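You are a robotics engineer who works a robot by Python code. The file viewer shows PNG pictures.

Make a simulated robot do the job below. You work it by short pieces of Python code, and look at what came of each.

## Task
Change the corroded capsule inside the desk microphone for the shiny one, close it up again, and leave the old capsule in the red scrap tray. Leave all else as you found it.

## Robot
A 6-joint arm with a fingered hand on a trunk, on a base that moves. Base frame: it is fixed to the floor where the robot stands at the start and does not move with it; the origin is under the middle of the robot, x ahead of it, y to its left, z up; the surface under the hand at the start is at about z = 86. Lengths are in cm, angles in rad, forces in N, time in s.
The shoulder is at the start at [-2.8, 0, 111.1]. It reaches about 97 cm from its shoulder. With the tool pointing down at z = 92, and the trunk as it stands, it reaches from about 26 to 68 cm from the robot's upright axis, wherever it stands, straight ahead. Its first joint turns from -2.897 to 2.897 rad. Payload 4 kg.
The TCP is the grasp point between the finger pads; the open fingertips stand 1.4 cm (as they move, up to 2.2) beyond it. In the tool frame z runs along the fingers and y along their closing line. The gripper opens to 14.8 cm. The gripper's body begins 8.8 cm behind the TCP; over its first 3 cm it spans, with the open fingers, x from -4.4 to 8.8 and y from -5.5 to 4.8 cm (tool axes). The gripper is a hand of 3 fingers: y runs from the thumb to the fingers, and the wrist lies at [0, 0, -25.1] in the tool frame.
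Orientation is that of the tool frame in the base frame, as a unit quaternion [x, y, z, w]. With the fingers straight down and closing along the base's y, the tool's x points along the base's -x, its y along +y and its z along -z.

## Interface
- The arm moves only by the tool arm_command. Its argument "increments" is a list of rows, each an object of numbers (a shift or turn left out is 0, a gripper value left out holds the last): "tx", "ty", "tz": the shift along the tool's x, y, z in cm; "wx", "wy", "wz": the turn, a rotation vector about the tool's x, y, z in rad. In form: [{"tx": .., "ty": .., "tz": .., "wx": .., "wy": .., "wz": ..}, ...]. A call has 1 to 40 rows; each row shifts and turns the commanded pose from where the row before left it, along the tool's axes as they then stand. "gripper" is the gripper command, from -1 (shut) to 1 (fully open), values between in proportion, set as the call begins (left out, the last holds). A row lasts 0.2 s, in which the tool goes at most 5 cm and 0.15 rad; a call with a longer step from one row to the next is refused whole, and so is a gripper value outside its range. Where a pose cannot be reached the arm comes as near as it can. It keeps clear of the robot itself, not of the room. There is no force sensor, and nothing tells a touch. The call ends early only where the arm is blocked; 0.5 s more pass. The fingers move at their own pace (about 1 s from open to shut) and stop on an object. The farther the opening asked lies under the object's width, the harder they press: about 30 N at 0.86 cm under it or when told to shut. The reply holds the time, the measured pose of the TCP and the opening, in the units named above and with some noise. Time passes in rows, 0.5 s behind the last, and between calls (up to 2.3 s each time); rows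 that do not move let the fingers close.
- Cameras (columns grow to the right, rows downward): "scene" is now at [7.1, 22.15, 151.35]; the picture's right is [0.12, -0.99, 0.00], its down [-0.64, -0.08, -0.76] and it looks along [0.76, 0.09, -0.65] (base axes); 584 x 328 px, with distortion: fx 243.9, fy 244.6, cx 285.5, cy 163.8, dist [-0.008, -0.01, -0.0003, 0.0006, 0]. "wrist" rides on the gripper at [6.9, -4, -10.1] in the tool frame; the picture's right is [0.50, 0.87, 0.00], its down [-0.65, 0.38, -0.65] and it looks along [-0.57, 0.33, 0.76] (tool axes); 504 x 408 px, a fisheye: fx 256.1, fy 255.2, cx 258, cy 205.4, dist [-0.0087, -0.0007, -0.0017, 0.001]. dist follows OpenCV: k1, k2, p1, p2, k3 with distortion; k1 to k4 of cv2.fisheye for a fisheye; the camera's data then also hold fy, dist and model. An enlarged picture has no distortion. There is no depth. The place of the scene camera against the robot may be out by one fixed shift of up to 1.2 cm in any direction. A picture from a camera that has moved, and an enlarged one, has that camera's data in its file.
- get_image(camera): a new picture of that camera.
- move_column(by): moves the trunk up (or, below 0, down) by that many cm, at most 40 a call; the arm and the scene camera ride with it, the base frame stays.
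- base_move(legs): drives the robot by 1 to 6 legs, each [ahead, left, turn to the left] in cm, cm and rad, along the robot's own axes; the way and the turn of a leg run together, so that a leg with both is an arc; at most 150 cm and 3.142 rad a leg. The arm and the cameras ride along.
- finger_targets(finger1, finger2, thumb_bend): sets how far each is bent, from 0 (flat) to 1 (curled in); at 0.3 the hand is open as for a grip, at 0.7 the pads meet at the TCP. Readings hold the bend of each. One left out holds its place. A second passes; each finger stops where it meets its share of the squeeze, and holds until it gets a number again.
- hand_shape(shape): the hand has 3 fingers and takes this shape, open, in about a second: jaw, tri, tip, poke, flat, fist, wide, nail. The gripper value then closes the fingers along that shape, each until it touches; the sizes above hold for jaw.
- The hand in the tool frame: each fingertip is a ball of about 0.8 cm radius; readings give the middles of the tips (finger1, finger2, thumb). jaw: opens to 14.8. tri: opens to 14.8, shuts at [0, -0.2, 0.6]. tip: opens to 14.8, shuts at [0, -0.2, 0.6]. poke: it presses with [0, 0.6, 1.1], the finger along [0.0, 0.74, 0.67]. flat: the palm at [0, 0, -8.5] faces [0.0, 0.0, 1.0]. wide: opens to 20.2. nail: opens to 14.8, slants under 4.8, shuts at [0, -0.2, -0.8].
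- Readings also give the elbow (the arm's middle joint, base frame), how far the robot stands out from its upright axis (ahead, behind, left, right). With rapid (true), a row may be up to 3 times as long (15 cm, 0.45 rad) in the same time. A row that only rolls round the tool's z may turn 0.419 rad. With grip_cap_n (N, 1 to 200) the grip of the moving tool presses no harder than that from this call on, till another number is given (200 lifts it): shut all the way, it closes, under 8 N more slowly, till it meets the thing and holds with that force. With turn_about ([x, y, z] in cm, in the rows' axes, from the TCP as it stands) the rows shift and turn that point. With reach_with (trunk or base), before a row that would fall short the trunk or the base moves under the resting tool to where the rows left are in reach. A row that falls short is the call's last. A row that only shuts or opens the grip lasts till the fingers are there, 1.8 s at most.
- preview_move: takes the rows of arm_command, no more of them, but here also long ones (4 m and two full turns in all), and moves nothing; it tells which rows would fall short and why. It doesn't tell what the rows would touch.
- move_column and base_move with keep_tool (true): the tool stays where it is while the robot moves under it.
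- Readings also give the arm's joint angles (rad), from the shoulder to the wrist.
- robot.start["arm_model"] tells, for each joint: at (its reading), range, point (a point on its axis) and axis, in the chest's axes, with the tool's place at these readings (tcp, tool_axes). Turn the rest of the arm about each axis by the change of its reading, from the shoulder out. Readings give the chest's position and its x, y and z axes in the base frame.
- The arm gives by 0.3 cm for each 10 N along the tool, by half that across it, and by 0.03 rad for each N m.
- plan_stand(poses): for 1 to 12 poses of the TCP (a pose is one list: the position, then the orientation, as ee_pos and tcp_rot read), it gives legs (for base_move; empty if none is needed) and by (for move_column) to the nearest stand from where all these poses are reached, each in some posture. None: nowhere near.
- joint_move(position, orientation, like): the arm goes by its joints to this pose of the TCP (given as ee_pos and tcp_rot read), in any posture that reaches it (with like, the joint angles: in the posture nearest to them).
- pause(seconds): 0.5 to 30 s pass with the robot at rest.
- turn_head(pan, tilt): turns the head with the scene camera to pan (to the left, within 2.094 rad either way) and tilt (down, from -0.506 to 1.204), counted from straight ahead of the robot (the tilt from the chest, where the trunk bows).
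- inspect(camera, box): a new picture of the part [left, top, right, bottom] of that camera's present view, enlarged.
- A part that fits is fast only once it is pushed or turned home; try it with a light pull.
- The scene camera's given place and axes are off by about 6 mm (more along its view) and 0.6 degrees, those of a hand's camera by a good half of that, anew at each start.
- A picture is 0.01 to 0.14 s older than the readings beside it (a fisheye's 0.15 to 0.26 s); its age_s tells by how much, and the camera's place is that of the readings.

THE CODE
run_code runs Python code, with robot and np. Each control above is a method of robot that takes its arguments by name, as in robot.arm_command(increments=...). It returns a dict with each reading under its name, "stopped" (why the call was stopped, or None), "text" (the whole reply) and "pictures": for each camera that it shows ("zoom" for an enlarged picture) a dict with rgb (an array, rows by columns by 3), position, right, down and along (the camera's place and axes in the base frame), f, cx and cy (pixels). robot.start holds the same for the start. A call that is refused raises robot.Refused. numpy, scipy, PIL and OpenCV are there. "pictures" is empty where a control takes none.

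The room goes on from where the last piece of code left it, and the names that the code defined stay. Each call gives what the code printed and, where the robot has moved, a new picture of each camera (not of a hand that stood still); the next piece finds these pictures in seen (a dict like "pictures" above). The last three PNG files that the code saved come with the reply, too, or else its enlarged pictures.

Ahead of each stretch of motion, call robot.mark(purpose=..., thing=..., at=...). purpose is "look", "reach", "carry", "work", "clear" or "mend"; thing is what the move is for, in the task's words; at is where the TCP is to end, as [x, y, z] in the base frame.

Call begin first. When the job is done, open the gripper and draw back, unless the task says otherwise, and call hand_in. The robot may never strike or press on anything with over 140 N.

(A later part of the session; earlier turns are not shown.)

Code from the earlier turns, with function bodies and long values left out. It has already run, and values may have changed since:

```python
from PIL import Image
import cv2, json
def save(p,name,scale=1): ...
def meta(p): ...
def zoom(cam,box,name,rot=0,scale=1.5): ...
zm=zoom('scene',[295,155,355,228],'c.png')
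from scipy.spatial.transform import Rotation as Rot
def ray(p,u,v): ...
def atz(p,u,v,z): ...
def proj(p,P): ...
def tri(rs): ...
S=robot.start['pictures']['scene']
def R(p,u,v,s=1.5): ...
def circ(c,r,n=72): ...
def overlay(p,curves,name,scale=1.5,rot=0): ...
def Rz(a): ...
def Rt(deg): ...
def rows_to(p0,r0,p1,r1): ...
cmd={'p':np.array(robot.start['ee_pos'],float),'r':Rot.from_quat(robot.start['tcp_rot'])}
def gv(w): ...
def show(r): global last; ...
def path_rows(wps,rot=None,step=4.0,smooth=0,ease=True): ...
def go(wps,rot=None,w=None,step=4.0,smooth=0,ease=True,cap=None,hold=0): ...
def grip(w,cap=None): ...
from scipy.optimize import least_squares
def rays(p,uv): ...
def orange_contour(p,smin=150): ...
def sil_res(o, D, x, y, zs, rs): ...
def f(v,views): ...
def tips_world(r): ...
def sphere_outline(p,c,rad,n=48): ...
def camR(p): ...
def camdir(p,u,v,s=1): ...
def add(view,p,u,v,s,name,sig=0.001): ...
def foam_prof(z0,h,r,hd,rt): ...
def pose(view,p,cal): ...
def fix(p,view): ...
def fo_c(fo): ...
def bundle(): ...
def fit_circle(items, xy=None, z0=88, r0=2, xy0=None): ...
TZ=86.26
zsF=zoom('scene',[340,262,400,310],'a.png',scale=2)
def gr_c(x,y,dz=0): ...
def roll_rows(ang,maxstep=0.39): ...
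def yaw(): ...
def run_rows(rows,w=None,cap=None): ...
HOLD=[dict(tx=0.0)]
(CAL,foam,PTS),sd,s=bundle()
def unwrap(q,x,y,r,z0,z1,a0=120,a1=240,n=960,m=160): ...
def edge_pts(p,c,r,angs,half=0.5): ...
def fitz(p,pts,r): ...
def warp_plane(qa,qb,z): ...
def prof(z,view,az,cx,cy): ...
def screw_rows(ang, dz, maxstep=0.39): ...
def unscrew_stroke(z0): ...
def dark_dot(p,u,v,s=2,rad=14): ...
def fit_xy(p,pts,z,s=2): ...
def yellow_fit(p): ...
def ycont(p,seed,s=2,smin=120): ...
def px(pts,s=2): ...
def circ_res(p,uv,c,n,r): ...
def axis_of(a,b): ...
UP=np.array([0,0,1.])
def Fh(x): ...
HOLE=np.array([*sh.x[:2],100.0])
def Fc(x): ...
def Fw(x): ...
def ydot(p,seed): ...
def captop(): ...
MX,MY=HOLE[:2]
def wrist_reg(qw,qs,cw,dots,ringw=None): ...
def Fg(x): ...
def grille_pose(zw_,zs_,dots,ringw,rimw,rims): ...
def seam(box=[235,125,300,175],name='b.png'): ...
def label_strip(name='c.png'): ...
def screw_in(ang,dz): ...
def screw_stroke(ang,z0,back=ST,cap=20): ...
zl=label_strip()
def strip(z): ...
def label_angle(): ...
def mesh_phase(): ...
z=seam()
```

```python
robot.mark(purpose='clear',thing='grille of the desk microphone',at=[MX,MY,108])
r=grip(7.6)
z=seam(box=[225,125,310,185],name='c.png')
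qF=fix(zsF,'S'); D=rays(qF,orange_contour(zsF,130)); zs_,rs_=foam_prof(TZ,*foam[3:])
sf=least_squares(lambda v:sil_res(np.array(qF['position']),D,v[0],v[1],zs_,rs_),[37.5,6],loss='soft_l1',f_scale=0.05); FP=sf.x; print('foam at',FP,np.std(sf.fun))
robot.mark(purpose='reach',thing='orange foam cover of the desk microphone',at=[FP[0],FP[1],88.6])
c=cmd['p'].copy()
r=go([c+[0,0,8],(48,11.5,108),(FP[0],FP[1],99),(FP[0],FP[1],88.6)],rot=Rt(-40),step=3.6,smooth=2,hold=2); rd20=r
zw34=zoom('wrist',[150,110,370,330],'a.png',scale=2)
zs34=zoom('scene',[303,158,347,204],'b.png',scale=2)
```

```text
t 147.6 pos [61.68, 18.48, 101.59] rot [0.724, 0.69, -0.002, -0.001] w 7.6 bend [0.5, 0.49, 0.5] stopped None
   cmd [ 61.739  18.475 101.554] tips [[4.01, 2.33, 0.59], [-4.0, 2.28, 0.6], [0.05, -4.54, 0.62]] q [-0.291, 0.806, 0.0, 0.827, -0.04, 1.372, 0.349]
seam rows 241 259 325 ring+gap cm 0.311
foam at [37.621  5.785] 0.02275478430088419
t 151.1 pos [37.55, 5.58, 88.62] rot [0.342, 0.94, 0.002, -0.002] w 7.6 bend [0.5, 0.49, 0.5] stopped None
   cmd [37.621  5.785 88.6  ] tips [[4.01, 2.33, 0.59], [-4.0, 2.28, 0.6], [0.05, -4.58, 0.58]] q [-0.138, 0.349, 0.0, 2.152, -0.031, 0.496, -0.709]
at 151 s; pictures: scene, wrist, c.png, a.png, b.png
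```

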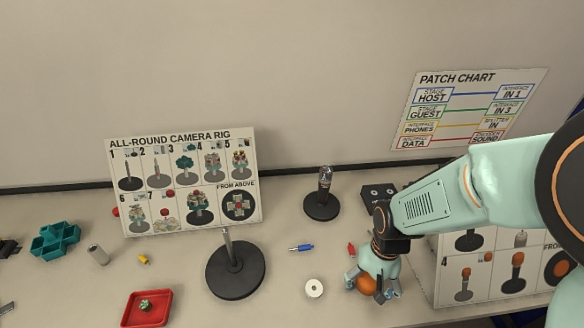

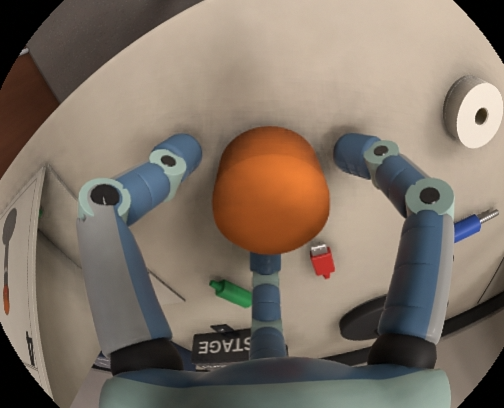

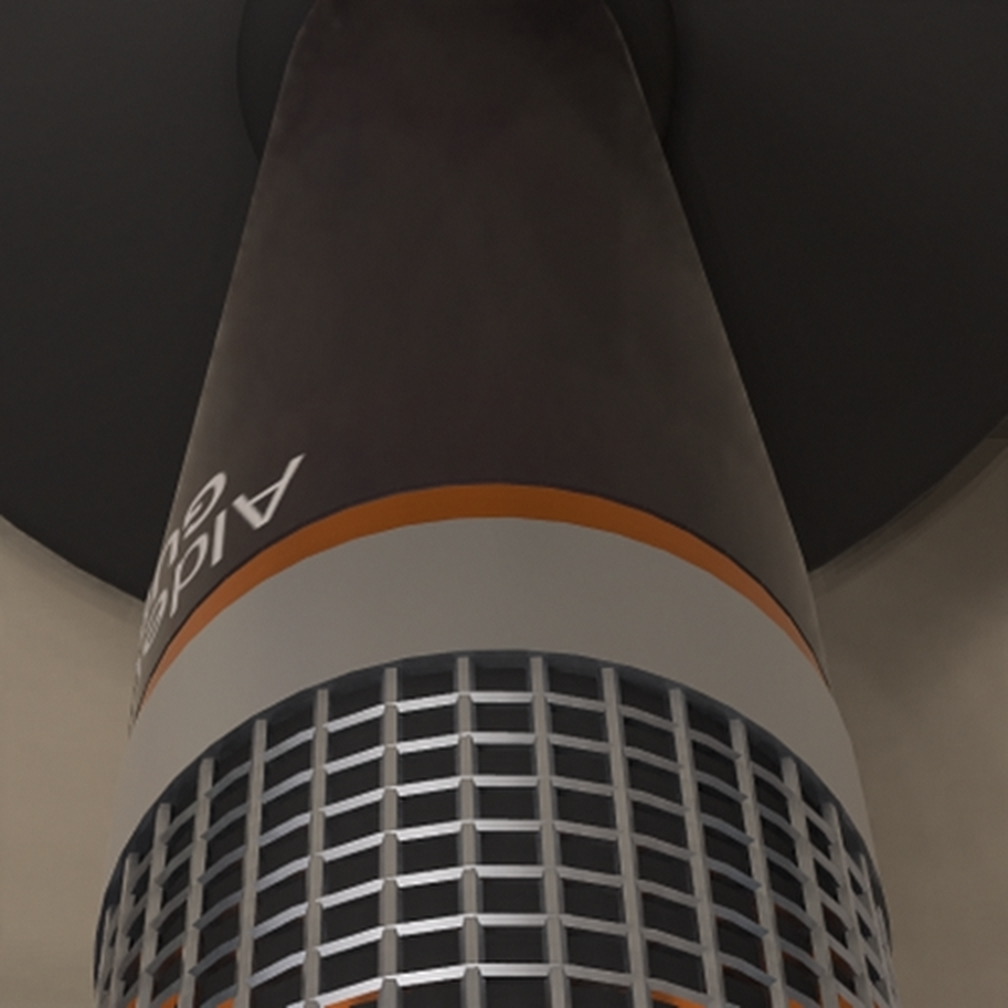

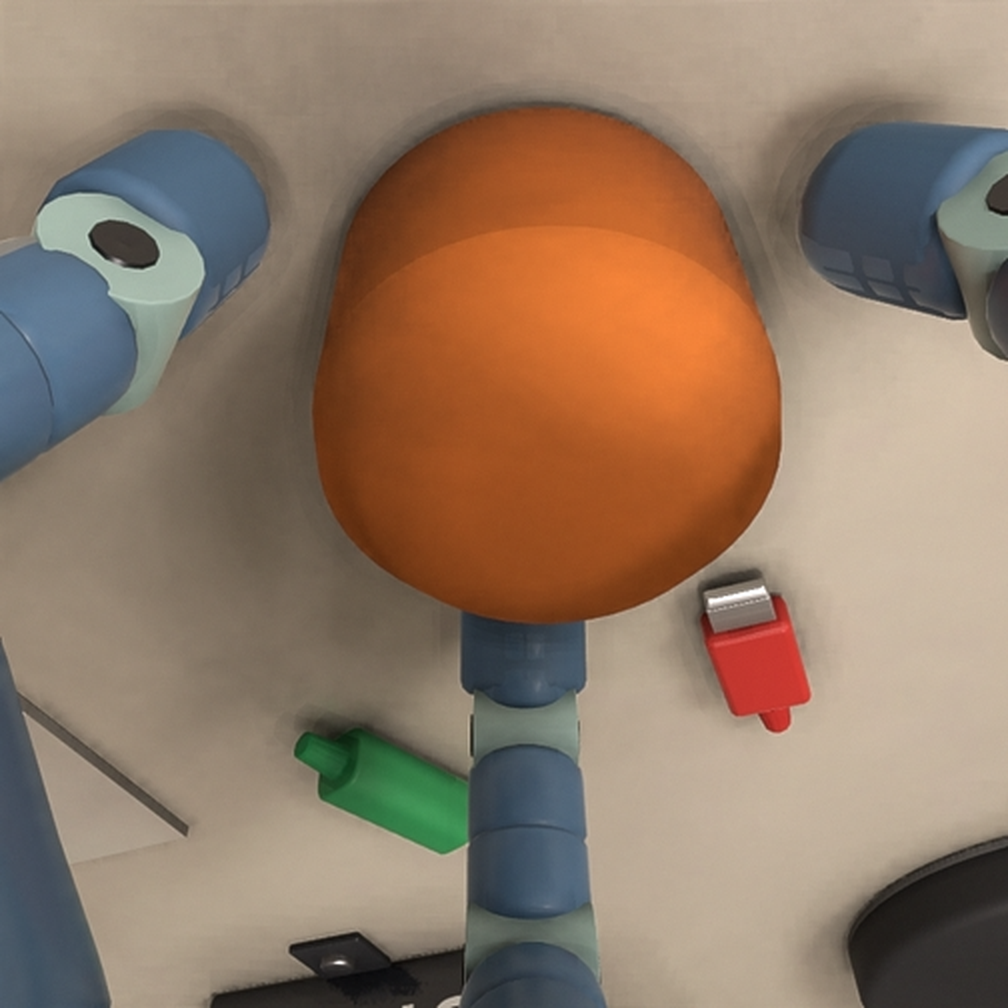

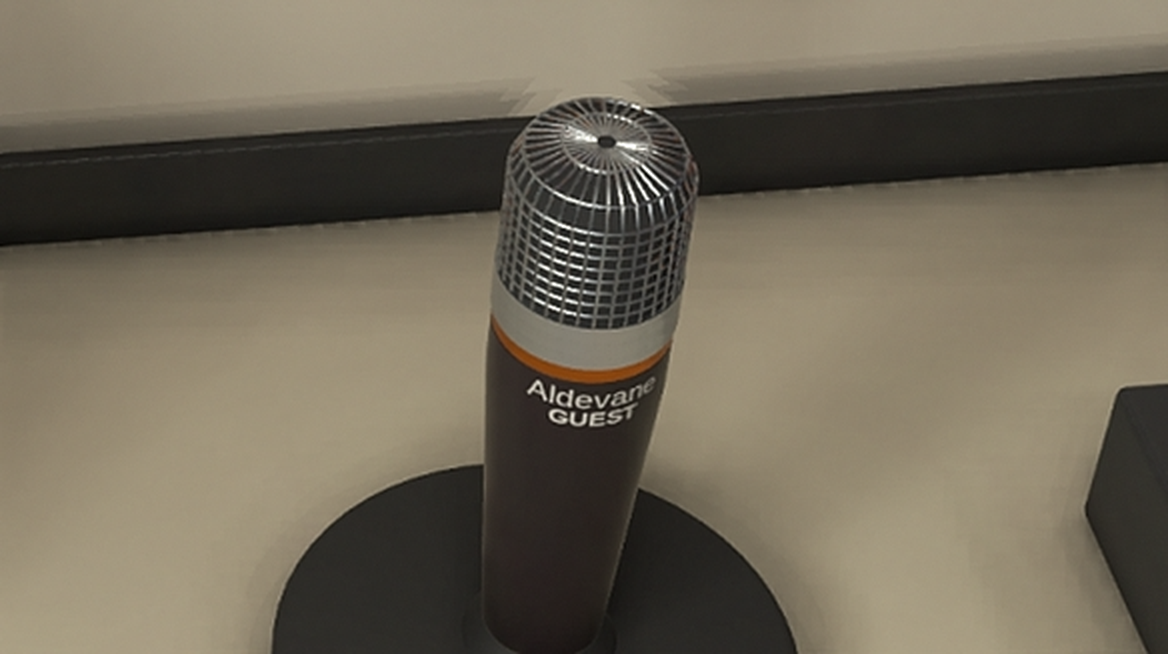

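```python
qs=fix(zs34,'S'); M2=atz(qs,607/2-.25,142/2-.25,103.92); print('mic now',M2, 'ref',atz(fix(zl,'S'),600/2-.25,161/2-.25,103.92+0.06), HOLE)
MX,MY=M2[:2]
r=go([cmd['p']+[0.03,0.17,0]],w=0,cap=20,hold=5)
robot.mark(purpose='carry',thing='orange foam cover of the desk microphone',at=[MX,MY,103.0])
c=cmd['p'].copy()
r=go([c+[0,0,10],(48,11.5,109),(MX+0.05,MY+0.1,111.5),(MX+0.05,MY+0.1,107.4)],rot=Rt(80),step=3.4,smooth=2,hold=2); rd21=r
zw35=zoom('wrist',[170,85,360,275],'a.png',scale=2)
zs35=zoom('scene',[303,148,349,194],'b.png',scale=2)
```

```text
mic now [ 61.989  17.798 103.92 ] ref [ 61.686  18.556 103.98 ] [ 61.759  18.545 100.   ]
t 152.8 pos [37.69, 5.94, 88.77] rot [0.342, 0.94, 0.002, -0.002] w 5.02 bend [0.55, 0.58, 0.57] stopped None
   cmd [37.651  5.955 88.6  ] tips [[3.04, 1.87, 0.55], [-2.75, 1.6, 0.5], [0.01, -3.18, 0.56]] q [-0.143, 0.347, 0.0, 2.149, -0.033, 0.501, -0.702]
t 157.5 pos [62.03, 17.77, 107.61] rot [-0.644, 0.765, 0.002, -0.001] w 5.05 bend [0.55, 0.58, 0.57] stopped None
   cmd [ 62.039  17.898 107.4  ] tips [[3.14, 1.84, 0.59], [-2.58, 1.6, 0.53], [0.01, -3.18, 0.56]] q [-0.283, 0.806, 0.0, 0.654, -0.038, 1.545, -2.69]
at 158 s; pictures: scene, wrist, a.png, b.png
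```

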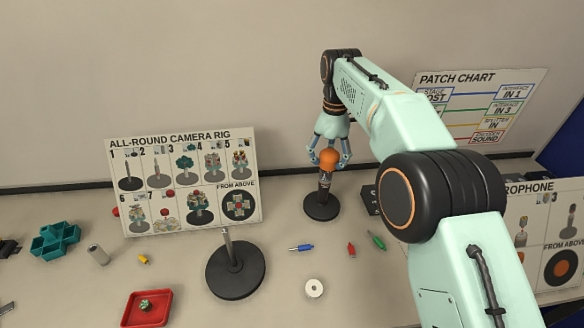

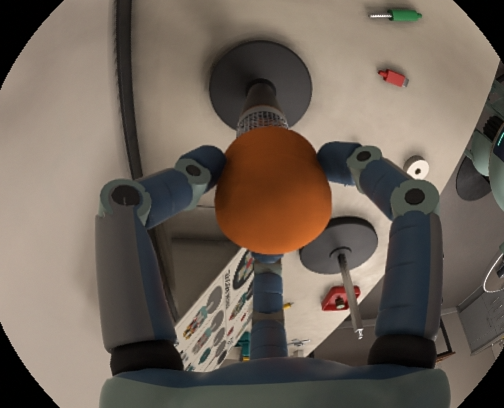

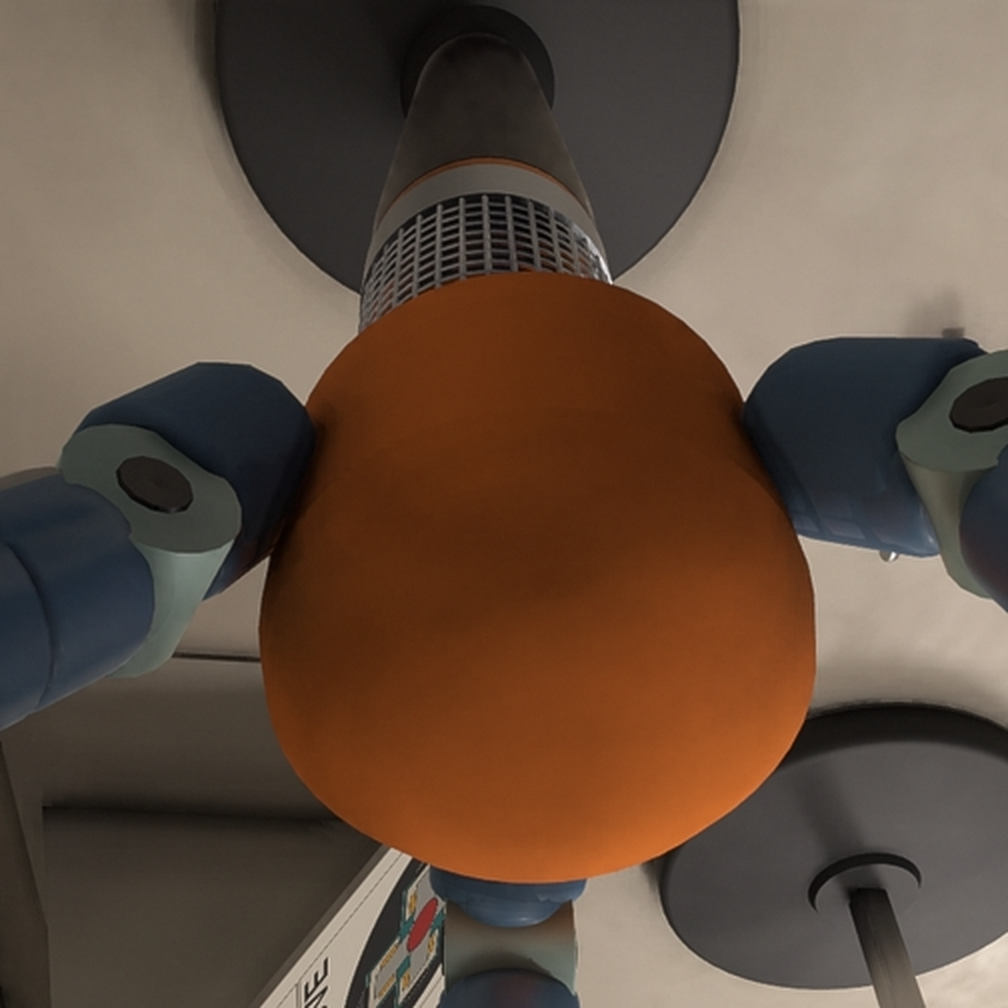

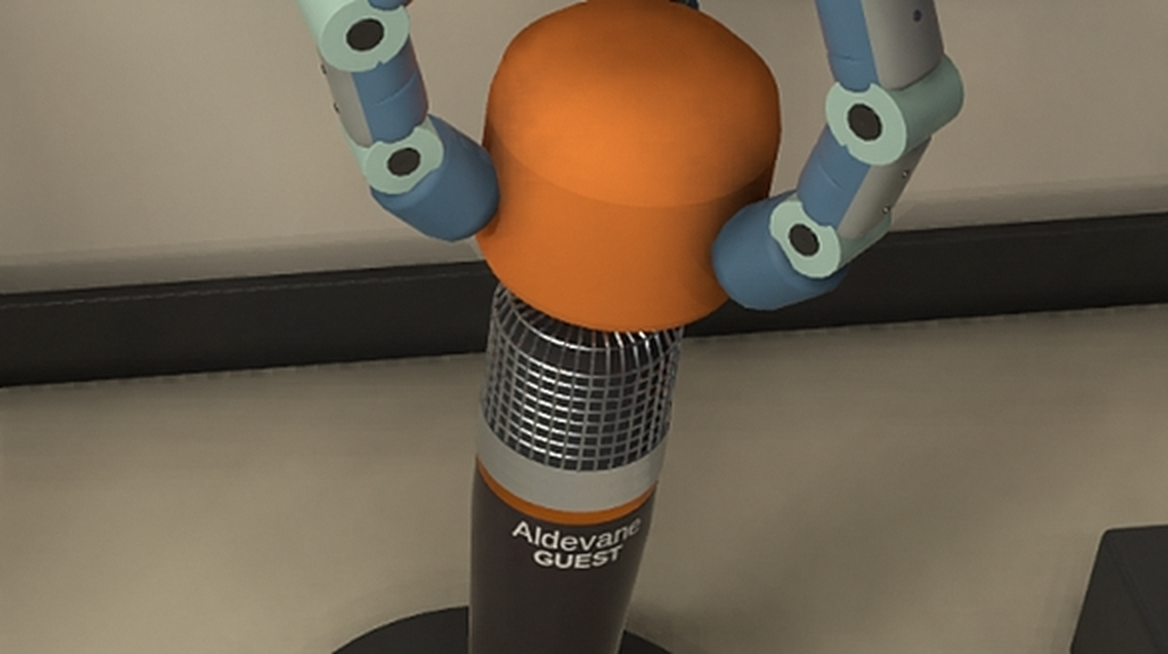

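```python
def foam_pose(zw_,zs_,band_w,band_s,rimw,rims,sil_w,sil_s,z0):
    qw=fix(zw_,'Wn'); qs=fix(zs_,'S')
    def sil(q,uv,c,n_):
        Rn=Rot.align_vectors([UP],[n_])[0]; o=Rn.apply(np.array(q['position'])-c); D=Rn.apply(rays(q,uv))
        zs2,rs2=foam_prof(0,*foam[3:]); return sil_res(o,D,0,0,zs2,rs2)
    def F(x):
        q=dict(qw); q['position']=qw['position']+x[:3]; m=np.array([x[3],x[4],100.42]); c=x[5:8]; n_=axis_of(x[8],x[9])
        return np.r_[circ_res(q,px(band_w),m,UP,1.978),circ_res(qs,px(band_s),m,UP,1.978),
                     sil(q,px(rimw+sil_w),c,n_),sil(qs,px(rims+sil_s),c,n_),x[:3]*0.15,(x[3:5]-M2[:2])*0.3,x[8:]*0.5]
    s_=least_squares(F,[0,0,0,MX,MY,MX,MY,z0,0,0]); x=s_.x
    print('res',np.std(s_.fun),'wrist shift',x[:3],'mic',x[3:5],'foam rim',x[5:8],'tilt',np.degrees(x[8:]),'mic-rim',x[3:5]-x[5:7]); return x
x=foam_pose(zw35,zs35,[(372,255),(410,218),(450,197),(487,192),(525,197),(565,216),(598,252)],[(481,415),(500,443),(535,463),(580,471),(625,464),(662,438)],
  [(320,385),(360,333),(420,294),(480,275),(530,271),(590,279),(650,301),(700,340),(735,390)],[(478,245),(500,282),(550,315),(600,329),(640,332),(690,324),(720,305)],
  [(260,630),(270,720),(320,805),(400,851),(480,877),(540,882),(620,873),(700,840),(770,780),(808,715),(816,650),(808,580)],[(484,120),(495,70),(530,25),(720,22),(765,62),(780,120)],105.1)
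```

```text
res 0.03017024828375127 wrist shift [ 0.086 -0.055  0.018] mic [62.038 17.83 ] foam rim [ 61.737  17.588 105.438] tilt [ 0.434 -1.666] mic-rim [0.301 0.242]
at 158 s; pictures: none, as the robot has not moved
```

```python
c=cmd['p'].copy()
r=go([c+[0.28,0.18,-0.9],c+[0.28,0.18,-1.9]],step=0.7,ease=False,hold=2); rd22=r
zw36=zoom('wrist',[170,85,360,275],'a.png',scale=2)
zs36=zoom('scene',[303,148,349,194],'b.png',scale=2)
```

```text
t 158.6 pos [62.34, 18.15, 105.75] rot [-0.644, 0.765, 0.002, -0.001] w 5.05 bend [0.55, 0.58, 0.57] stopped None
   cmd [ 62.319  18.078 105.5  ] tips [[3.14, 1.84, 0.59], [-2.58, 1.6, 0.53], [0.01, -3.18, 0.56]] q [-0.286, 0.824, 0.0, 0.672, -0.04, 1.508, -2.686]
at 159 s; pictures: scene, wrist, a.png, b.png
```

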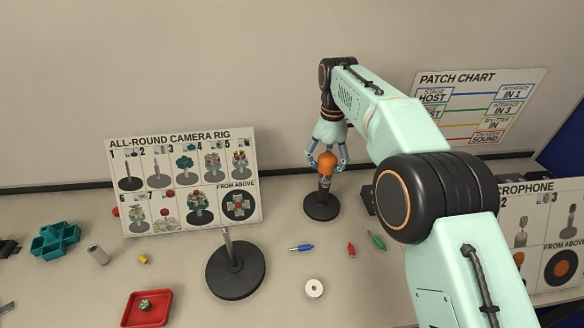

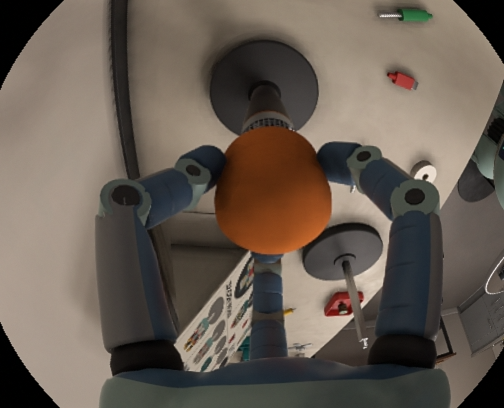

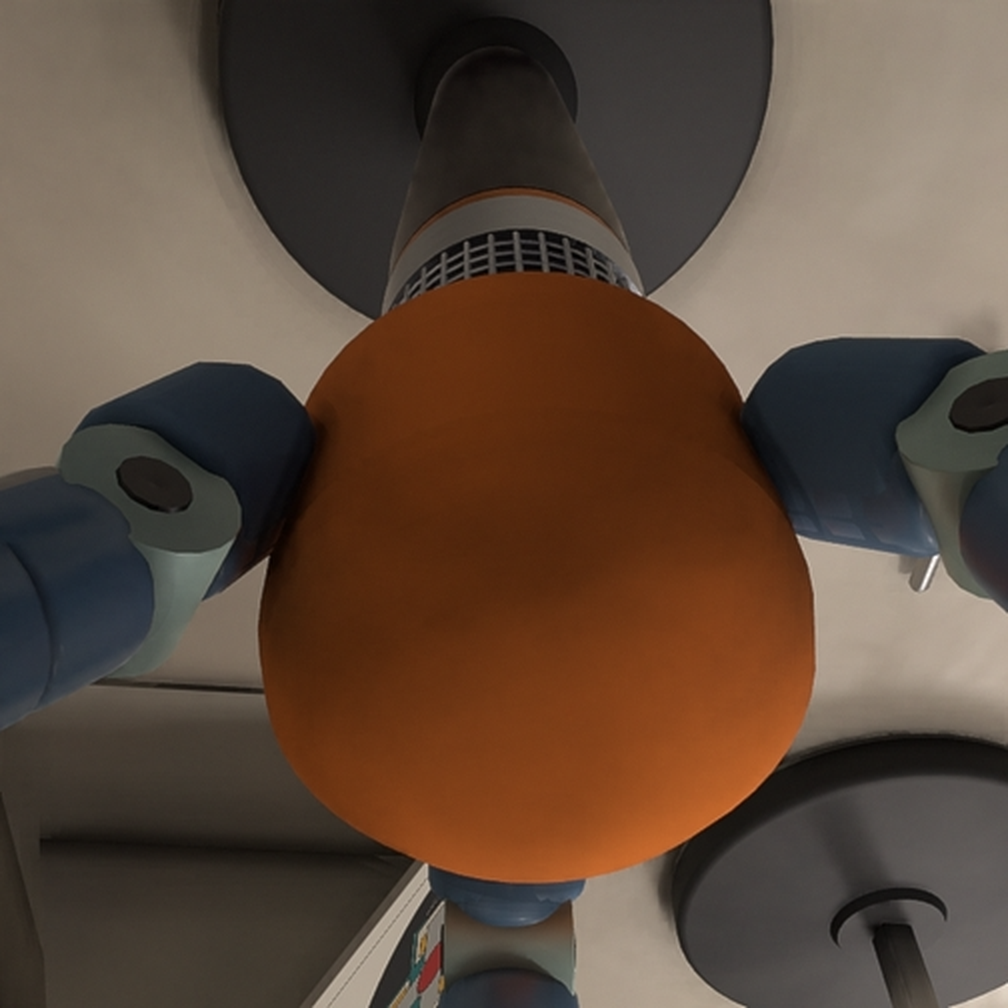

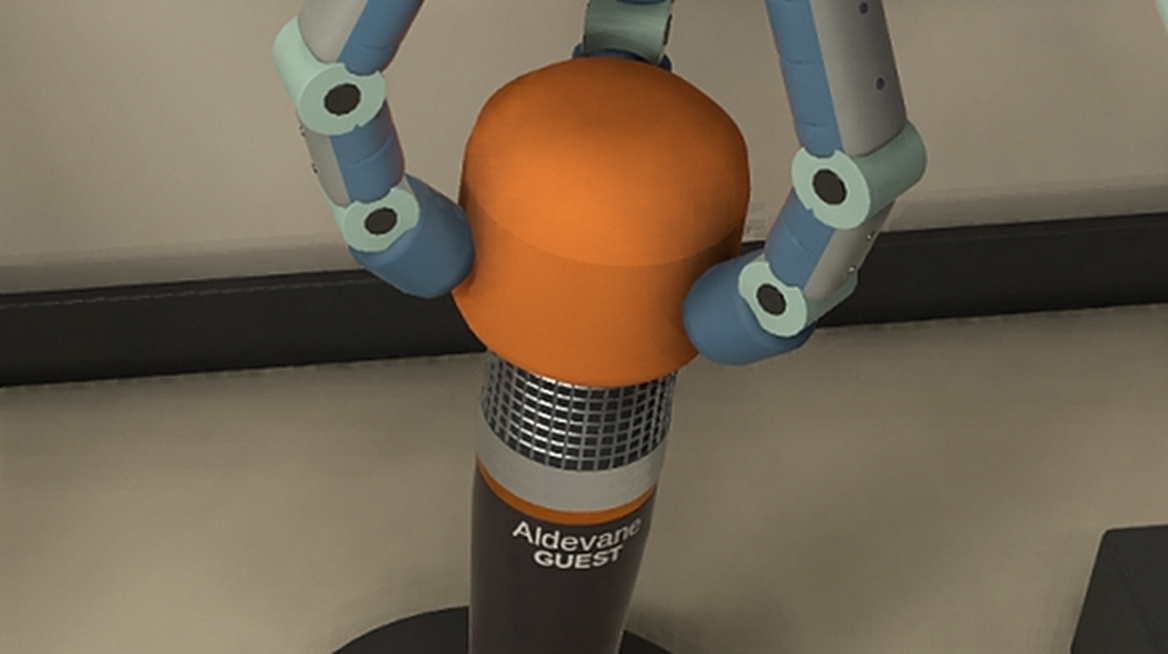

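```python
x=foam_pose(zw36,zs36,[(393,295),(430,258),(475,234),(515,229),(555,234),(600,258),(635,296)],[(481,415),(500,443),(535,463),(580,471),(625,464),(662,438)],
  [(320,385),(360,333),(420,294),(480,275),(530,271),(590,279),(650,301),(700,340),(735,390)],[(453,297),(475,336),(525,370),(575,384),(610,386),(660,378),(693,358)],
  [(259,630),(269,720),(319,805),(399,851),(480,877),(540,882),(620,873),(700,840),(770,780),(808,715),(816,650),(808,580)],[(459,185),(469,130),(503,85),(560,60),(690,83),(735,122),(750,180)],103.5)
```

```text
res 0.029674702887044484 wrist shift [-0.098 -0.16   0.218] mic [62.047 17.872] foam rim [ 62.036  17.9   103.643] tilt [ 0.31  -0.816] mic-rim [ 0.011 -0.028]
at 159 s; pictures: none, as the robot has not moved
```

```python
robot.mark(purpose='work',thing='orange foam cover of the desk microphone',at=[MX+0.3,MY+0.3,102.8])
r=go([cmd['p']+[0,0,-3.15]],step=0.65,ease=False,hold=2); rd23=r
zw37=zoom('wrist',[170,85,360,275],'a.png',scale=2)
zs37=zoom('scene',[303,148,349,194],'b.png',scale=2)
def foam_z(z_,xy,smin=150):
    q=fix(z_,'S'); c=orange_contour(z_,smin); D=rays(q,c)
    def F(v):
        zs2,rs2=foam_prof(v[0],*foam[3:]); return sil_res(np.array(q['position']),D,xy[0],xy[1],zs2,rs2)
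    s_=least_squares(F,[100.8],loss='cauchy',f_scale=0.03); return s_.x,np.median(np.abs(s_.fun))
print('now',foam_z(zs37,(62.04,17.85)),'at start',foam_z(zm,foam[:2]))
```

```text
t 160.1 pos [62.2, 18.08, 102.82] rot [-0.644, 0.765, 0.001, 0.0] w 5.11 bend [0.55, 0.58, 0.57] stopped None
   cmd [ 62.319  18.078 102.35 ] tips [[3.1, 1.92, 0.55], [-2.58, 1.6, 0.53], [-0.06, -3.16, 0.49]] q [-0.284, 0.826, 0.0, 0.756, -0.04, 1.424, -2.683]
now (array([100.748]), np.float64(0.06253550176126277)) at start (array([100.7]), np.float64(0.03793120976780129))
at 160 s; pictures: scene, wrist, a.png, b.png
```

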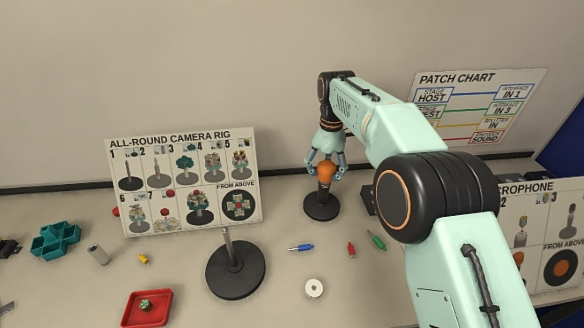

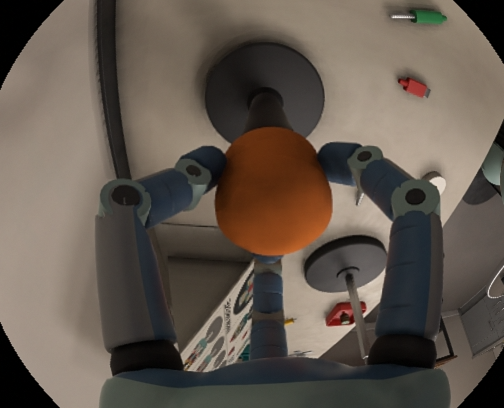

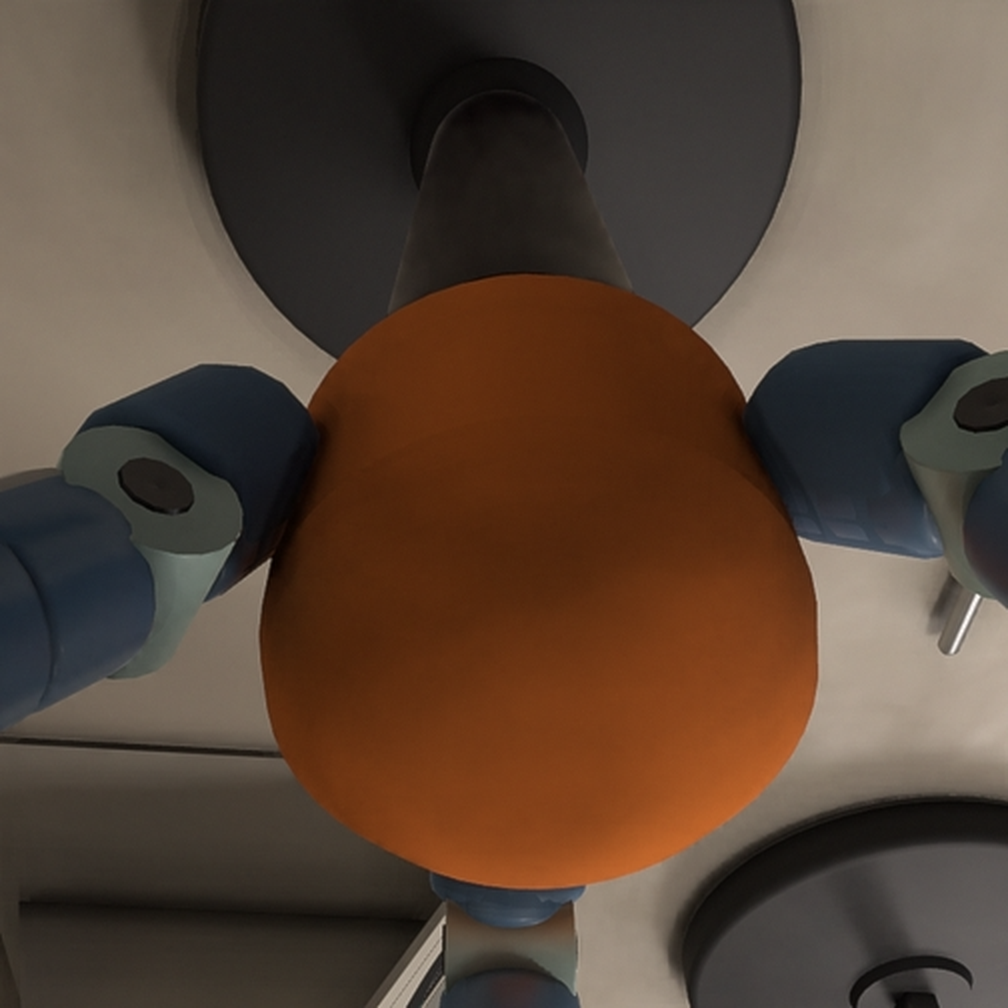

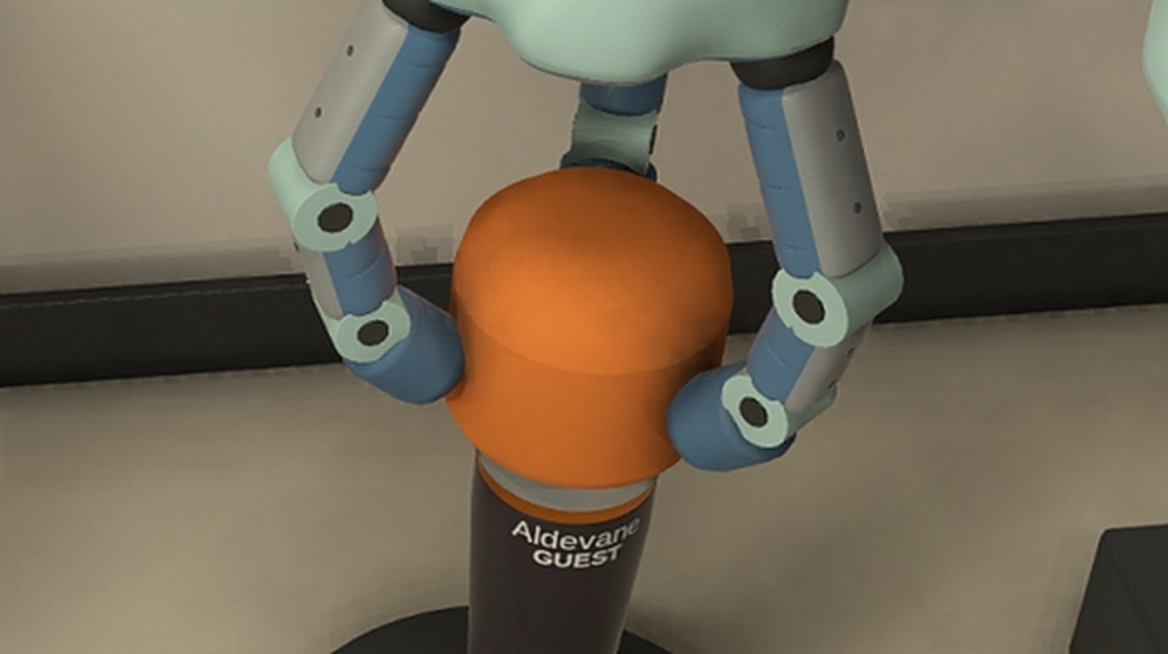

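```python
r=go([cmd['p']+[0,0,-0.2]],hold=1)
zs38=zoom('scene',[303,148,349,194],'b.png',scale=2); print('pressed',foam_z(zs38,(62.04,17.85)))
robot.mark(purpose='clear',thing='desk microphone',at=[48,10,118])
r=go([cmd['p']+[0,0,0.5]],w=9.0,hold=2)
c=cmd['p'].copy()
r=go([c+[0,0,10],(48,10,118)],step=3.5,smooth=2,hold=2)
zs39=zoom('scene',[295,155,355,228],'a.png',scale=2); print('final',foam_z(zs39,(62.04,17.85)))
zs40=zoom('scene',[105,268,190,328],'b.png',scale=2)
zw40=zoom('wrist',[60,60,300,300],'c.png',scale=2)
```

```text
t 160.6 pos [62.2, 18.07, 102.78] rot [-0.644, 0.765, 0.0, -0.001] w 5.14 bend [0.55, 0.58, 0.57] stopped None
   cmd [ 62.319  18.078 102.15 ] tips [[3.1, 1.92, 0.55], [-2.58, 1.6, 0.53], [-0.06, -3.16, 0.49]] q [-0.283, 0.824, 0.0, 0.759, -0.04, 1.419, -2.683]
pressed (array([100.745]), np.float64(0.06307602023141978))
t 161.7 pos [62.34, 18.07, 102.76] rot [-0.644, 0.765, 0.001, -0.001] w 8.96 bend [0.45, 0.46, 0.46] stopped None
   cmd [ 62.319  18.078 102.65 ] tips [[4.65, 2.7, 0.62], [-4.56, 2.74, 0.6], [0.04, -5.27, 0.64]] q [-0.283, 0.82, 0.0, 0.766, -0.04, 1.417, -2.684]
t 164.2 pos [48.1, 10.09, 117.99] rot [-0.644, 0.765, 0.001, -0.001] w 9.03 bend [0.46, 0.46, 0.46] stopped None
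   cmd [ 48.  10. 118.] tips [[4.65, 2.7, 0.62], [-4.56, 2.74, 0.6], [0.05, -5.43, 0.61]] q [-0.216, 0.229, 0.0, 1.349, -0.03, 1.422, -2.752]
final (array([100.774]), np.float64(0.037678383025723905))
at 164 s; pictures: scene, wrist, a.png, b.png, c.png
```

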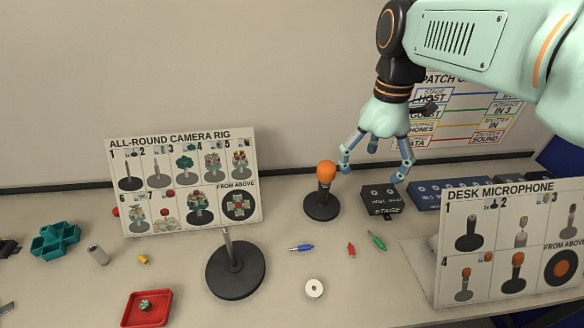

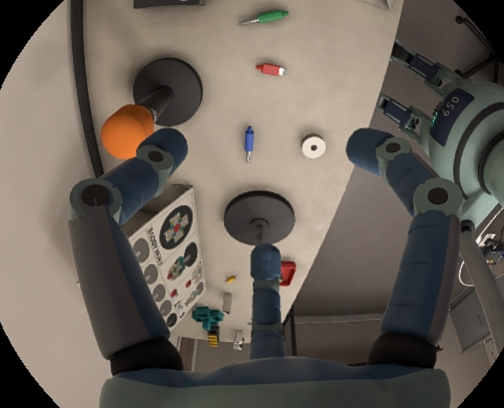

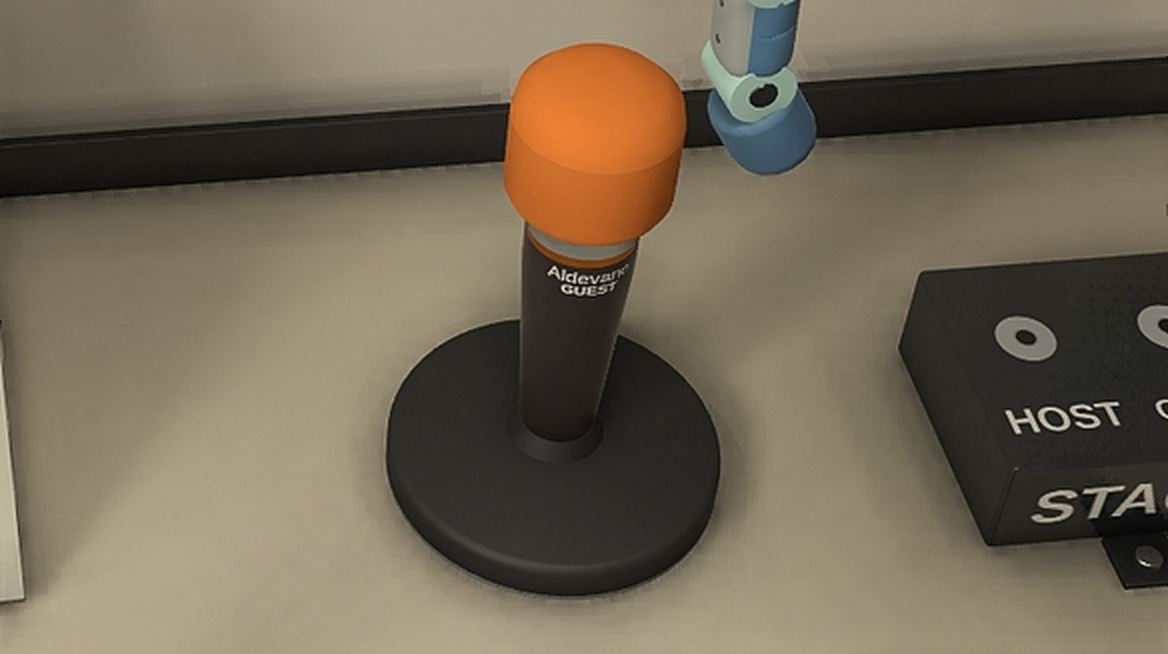

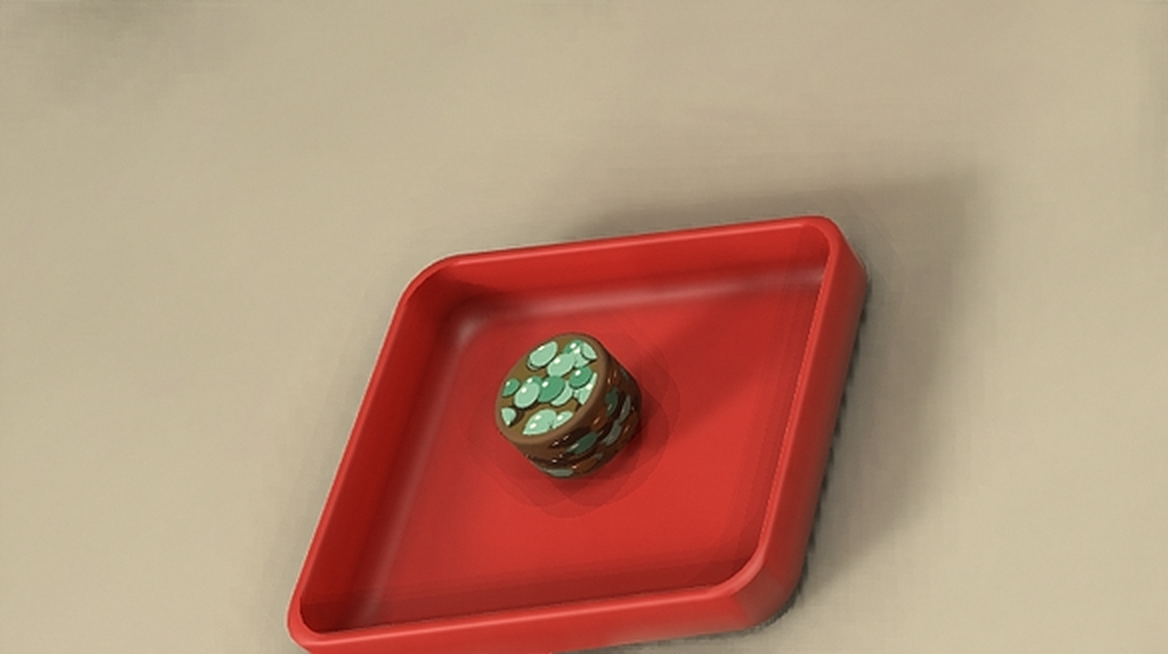

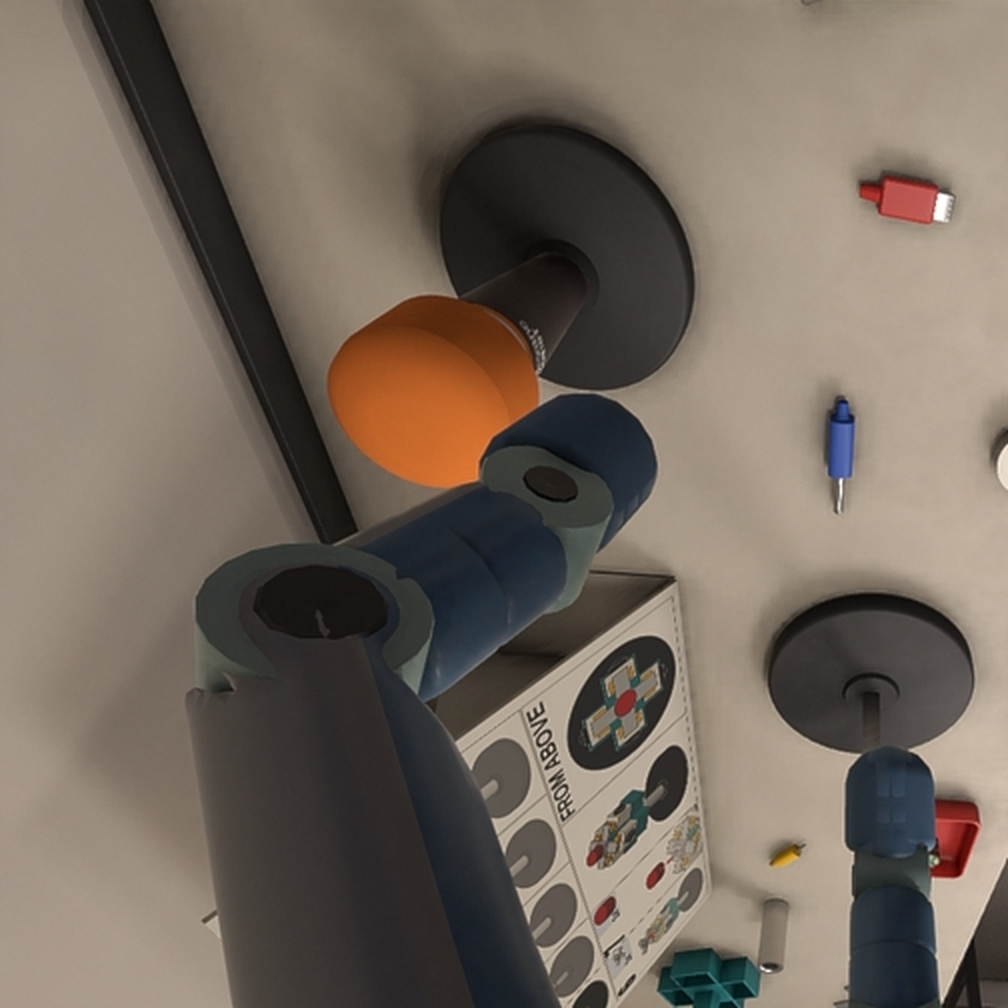

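```python
zf=zoom('scene',[305,160,345,195],'a.png',scale=2)
a=unwrap(fix(zm,'S'),foam[0],foam[1],1.97,97,101.5,a0=120,a1=240,n=960,m=300)
b=unwrap(fix(zs39,'S'),62.04,17.85,1.97,97,101.5,a0=120,a1=240,n=960,m=300)
Image.fromarray(np.vstack([a,b])).save('b.png')
m=cv2.matchTemplate(b.astype(np.float32).mean(2),a.astype(np.float32).mean(2)[180:280,330:700],cv2.TM_CCOEFF_NORMED); _,mx,_,loc=cv2.minMaxLoc(m)
print('turned deg',(loc[0]-330)/8,'match',mx,'moved cm',np.hypot(62.04-foam[0],17.85-foam[1]))
Image.fromarray(np.vstack([np.asarray(S['rgb']),np.asarray(seen['scene']['rgb'])]).astype(np.uint8)).resize((1022,1148),Image.LANCZOS).save('c.png')
```

```text
turned deg -16.25 match 0.9513473510742188 moved cm 1.0412291647373
at 164 s; pictures: a.png, b.png, c.png
```

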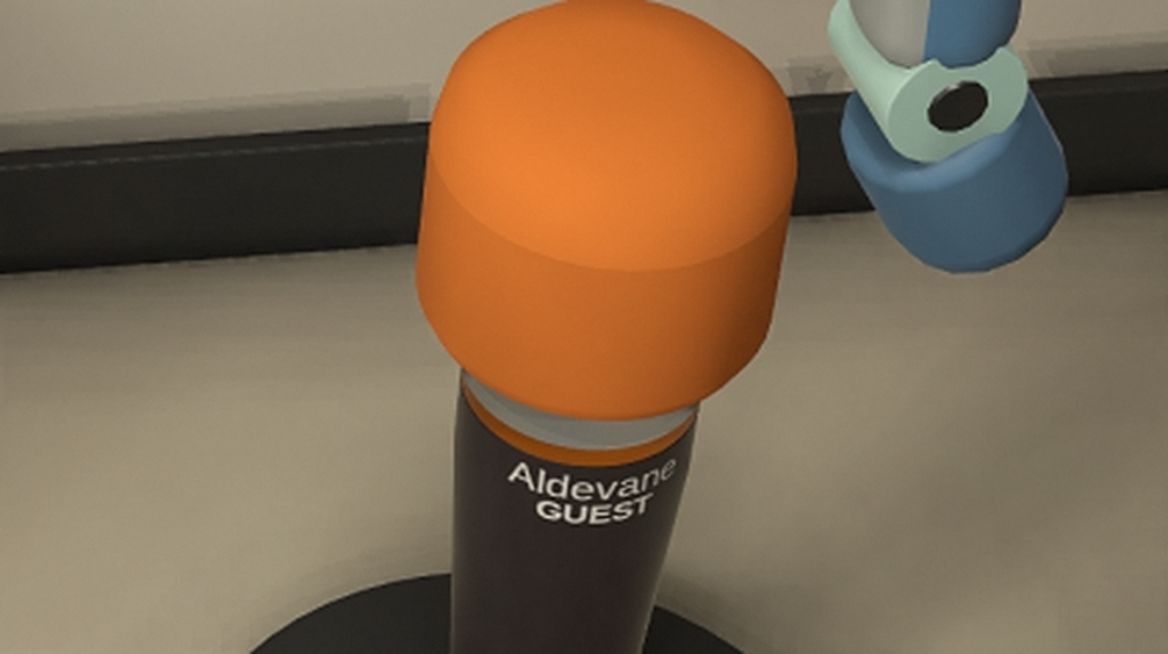

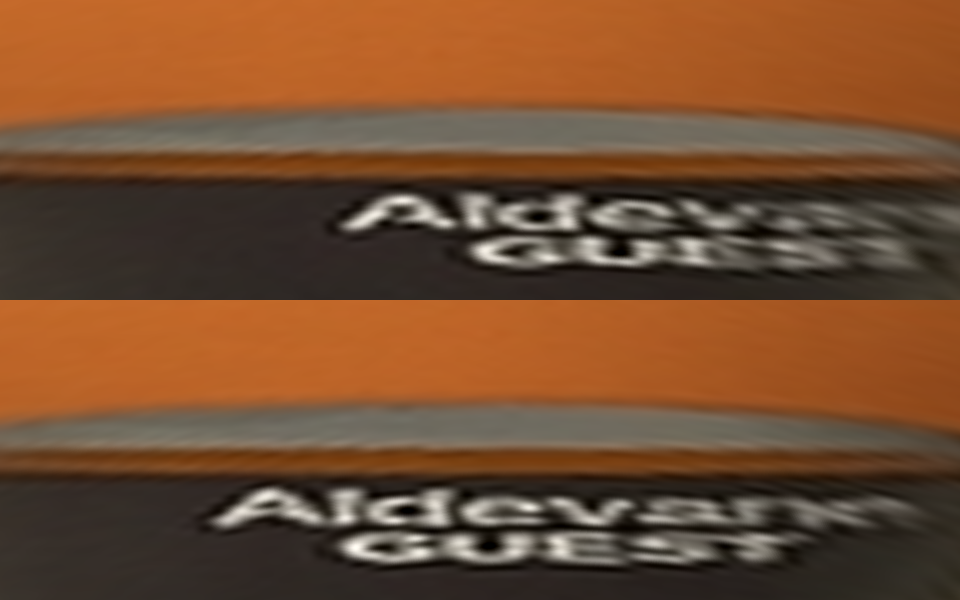

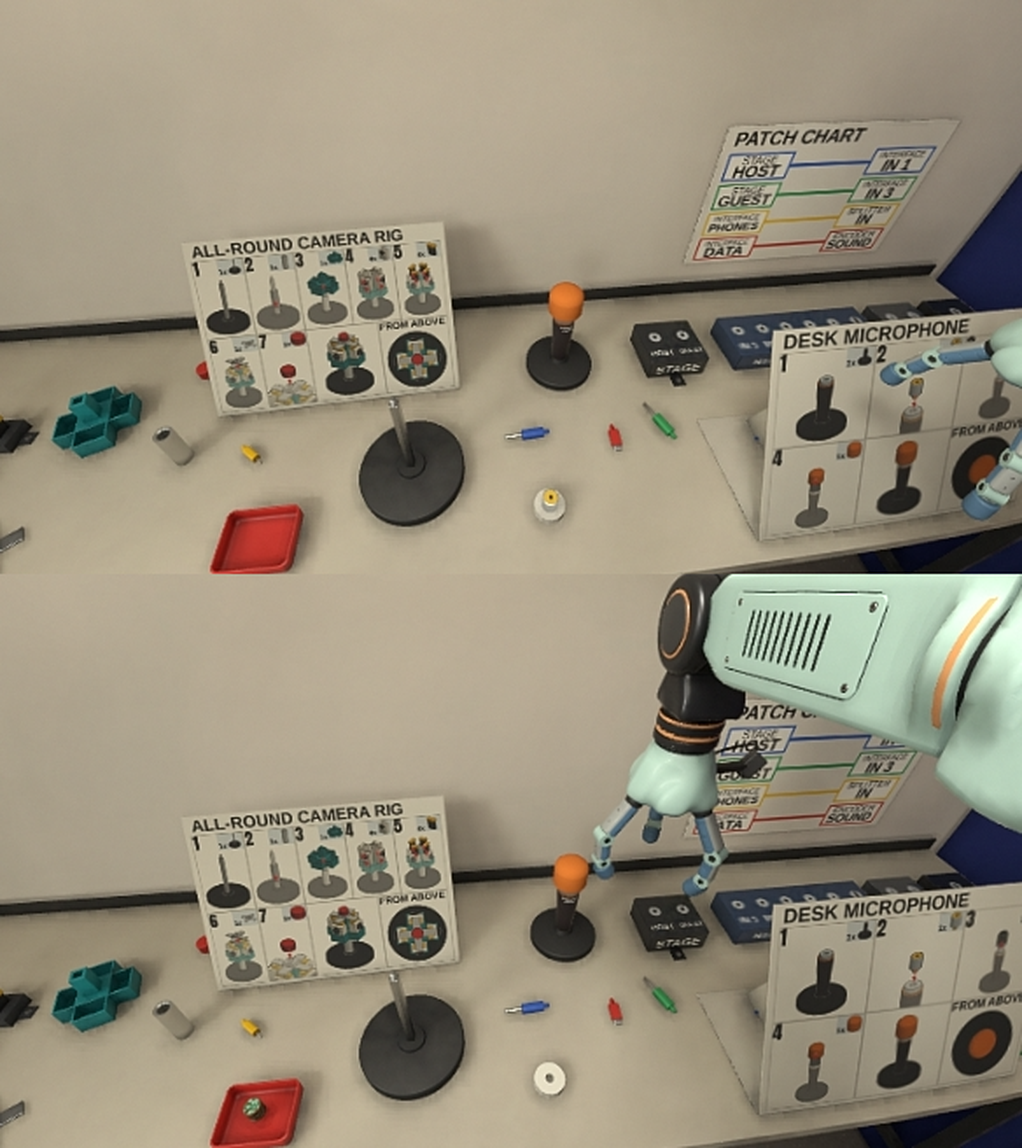

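Request:
hand_in()

```text
Handed in.
```

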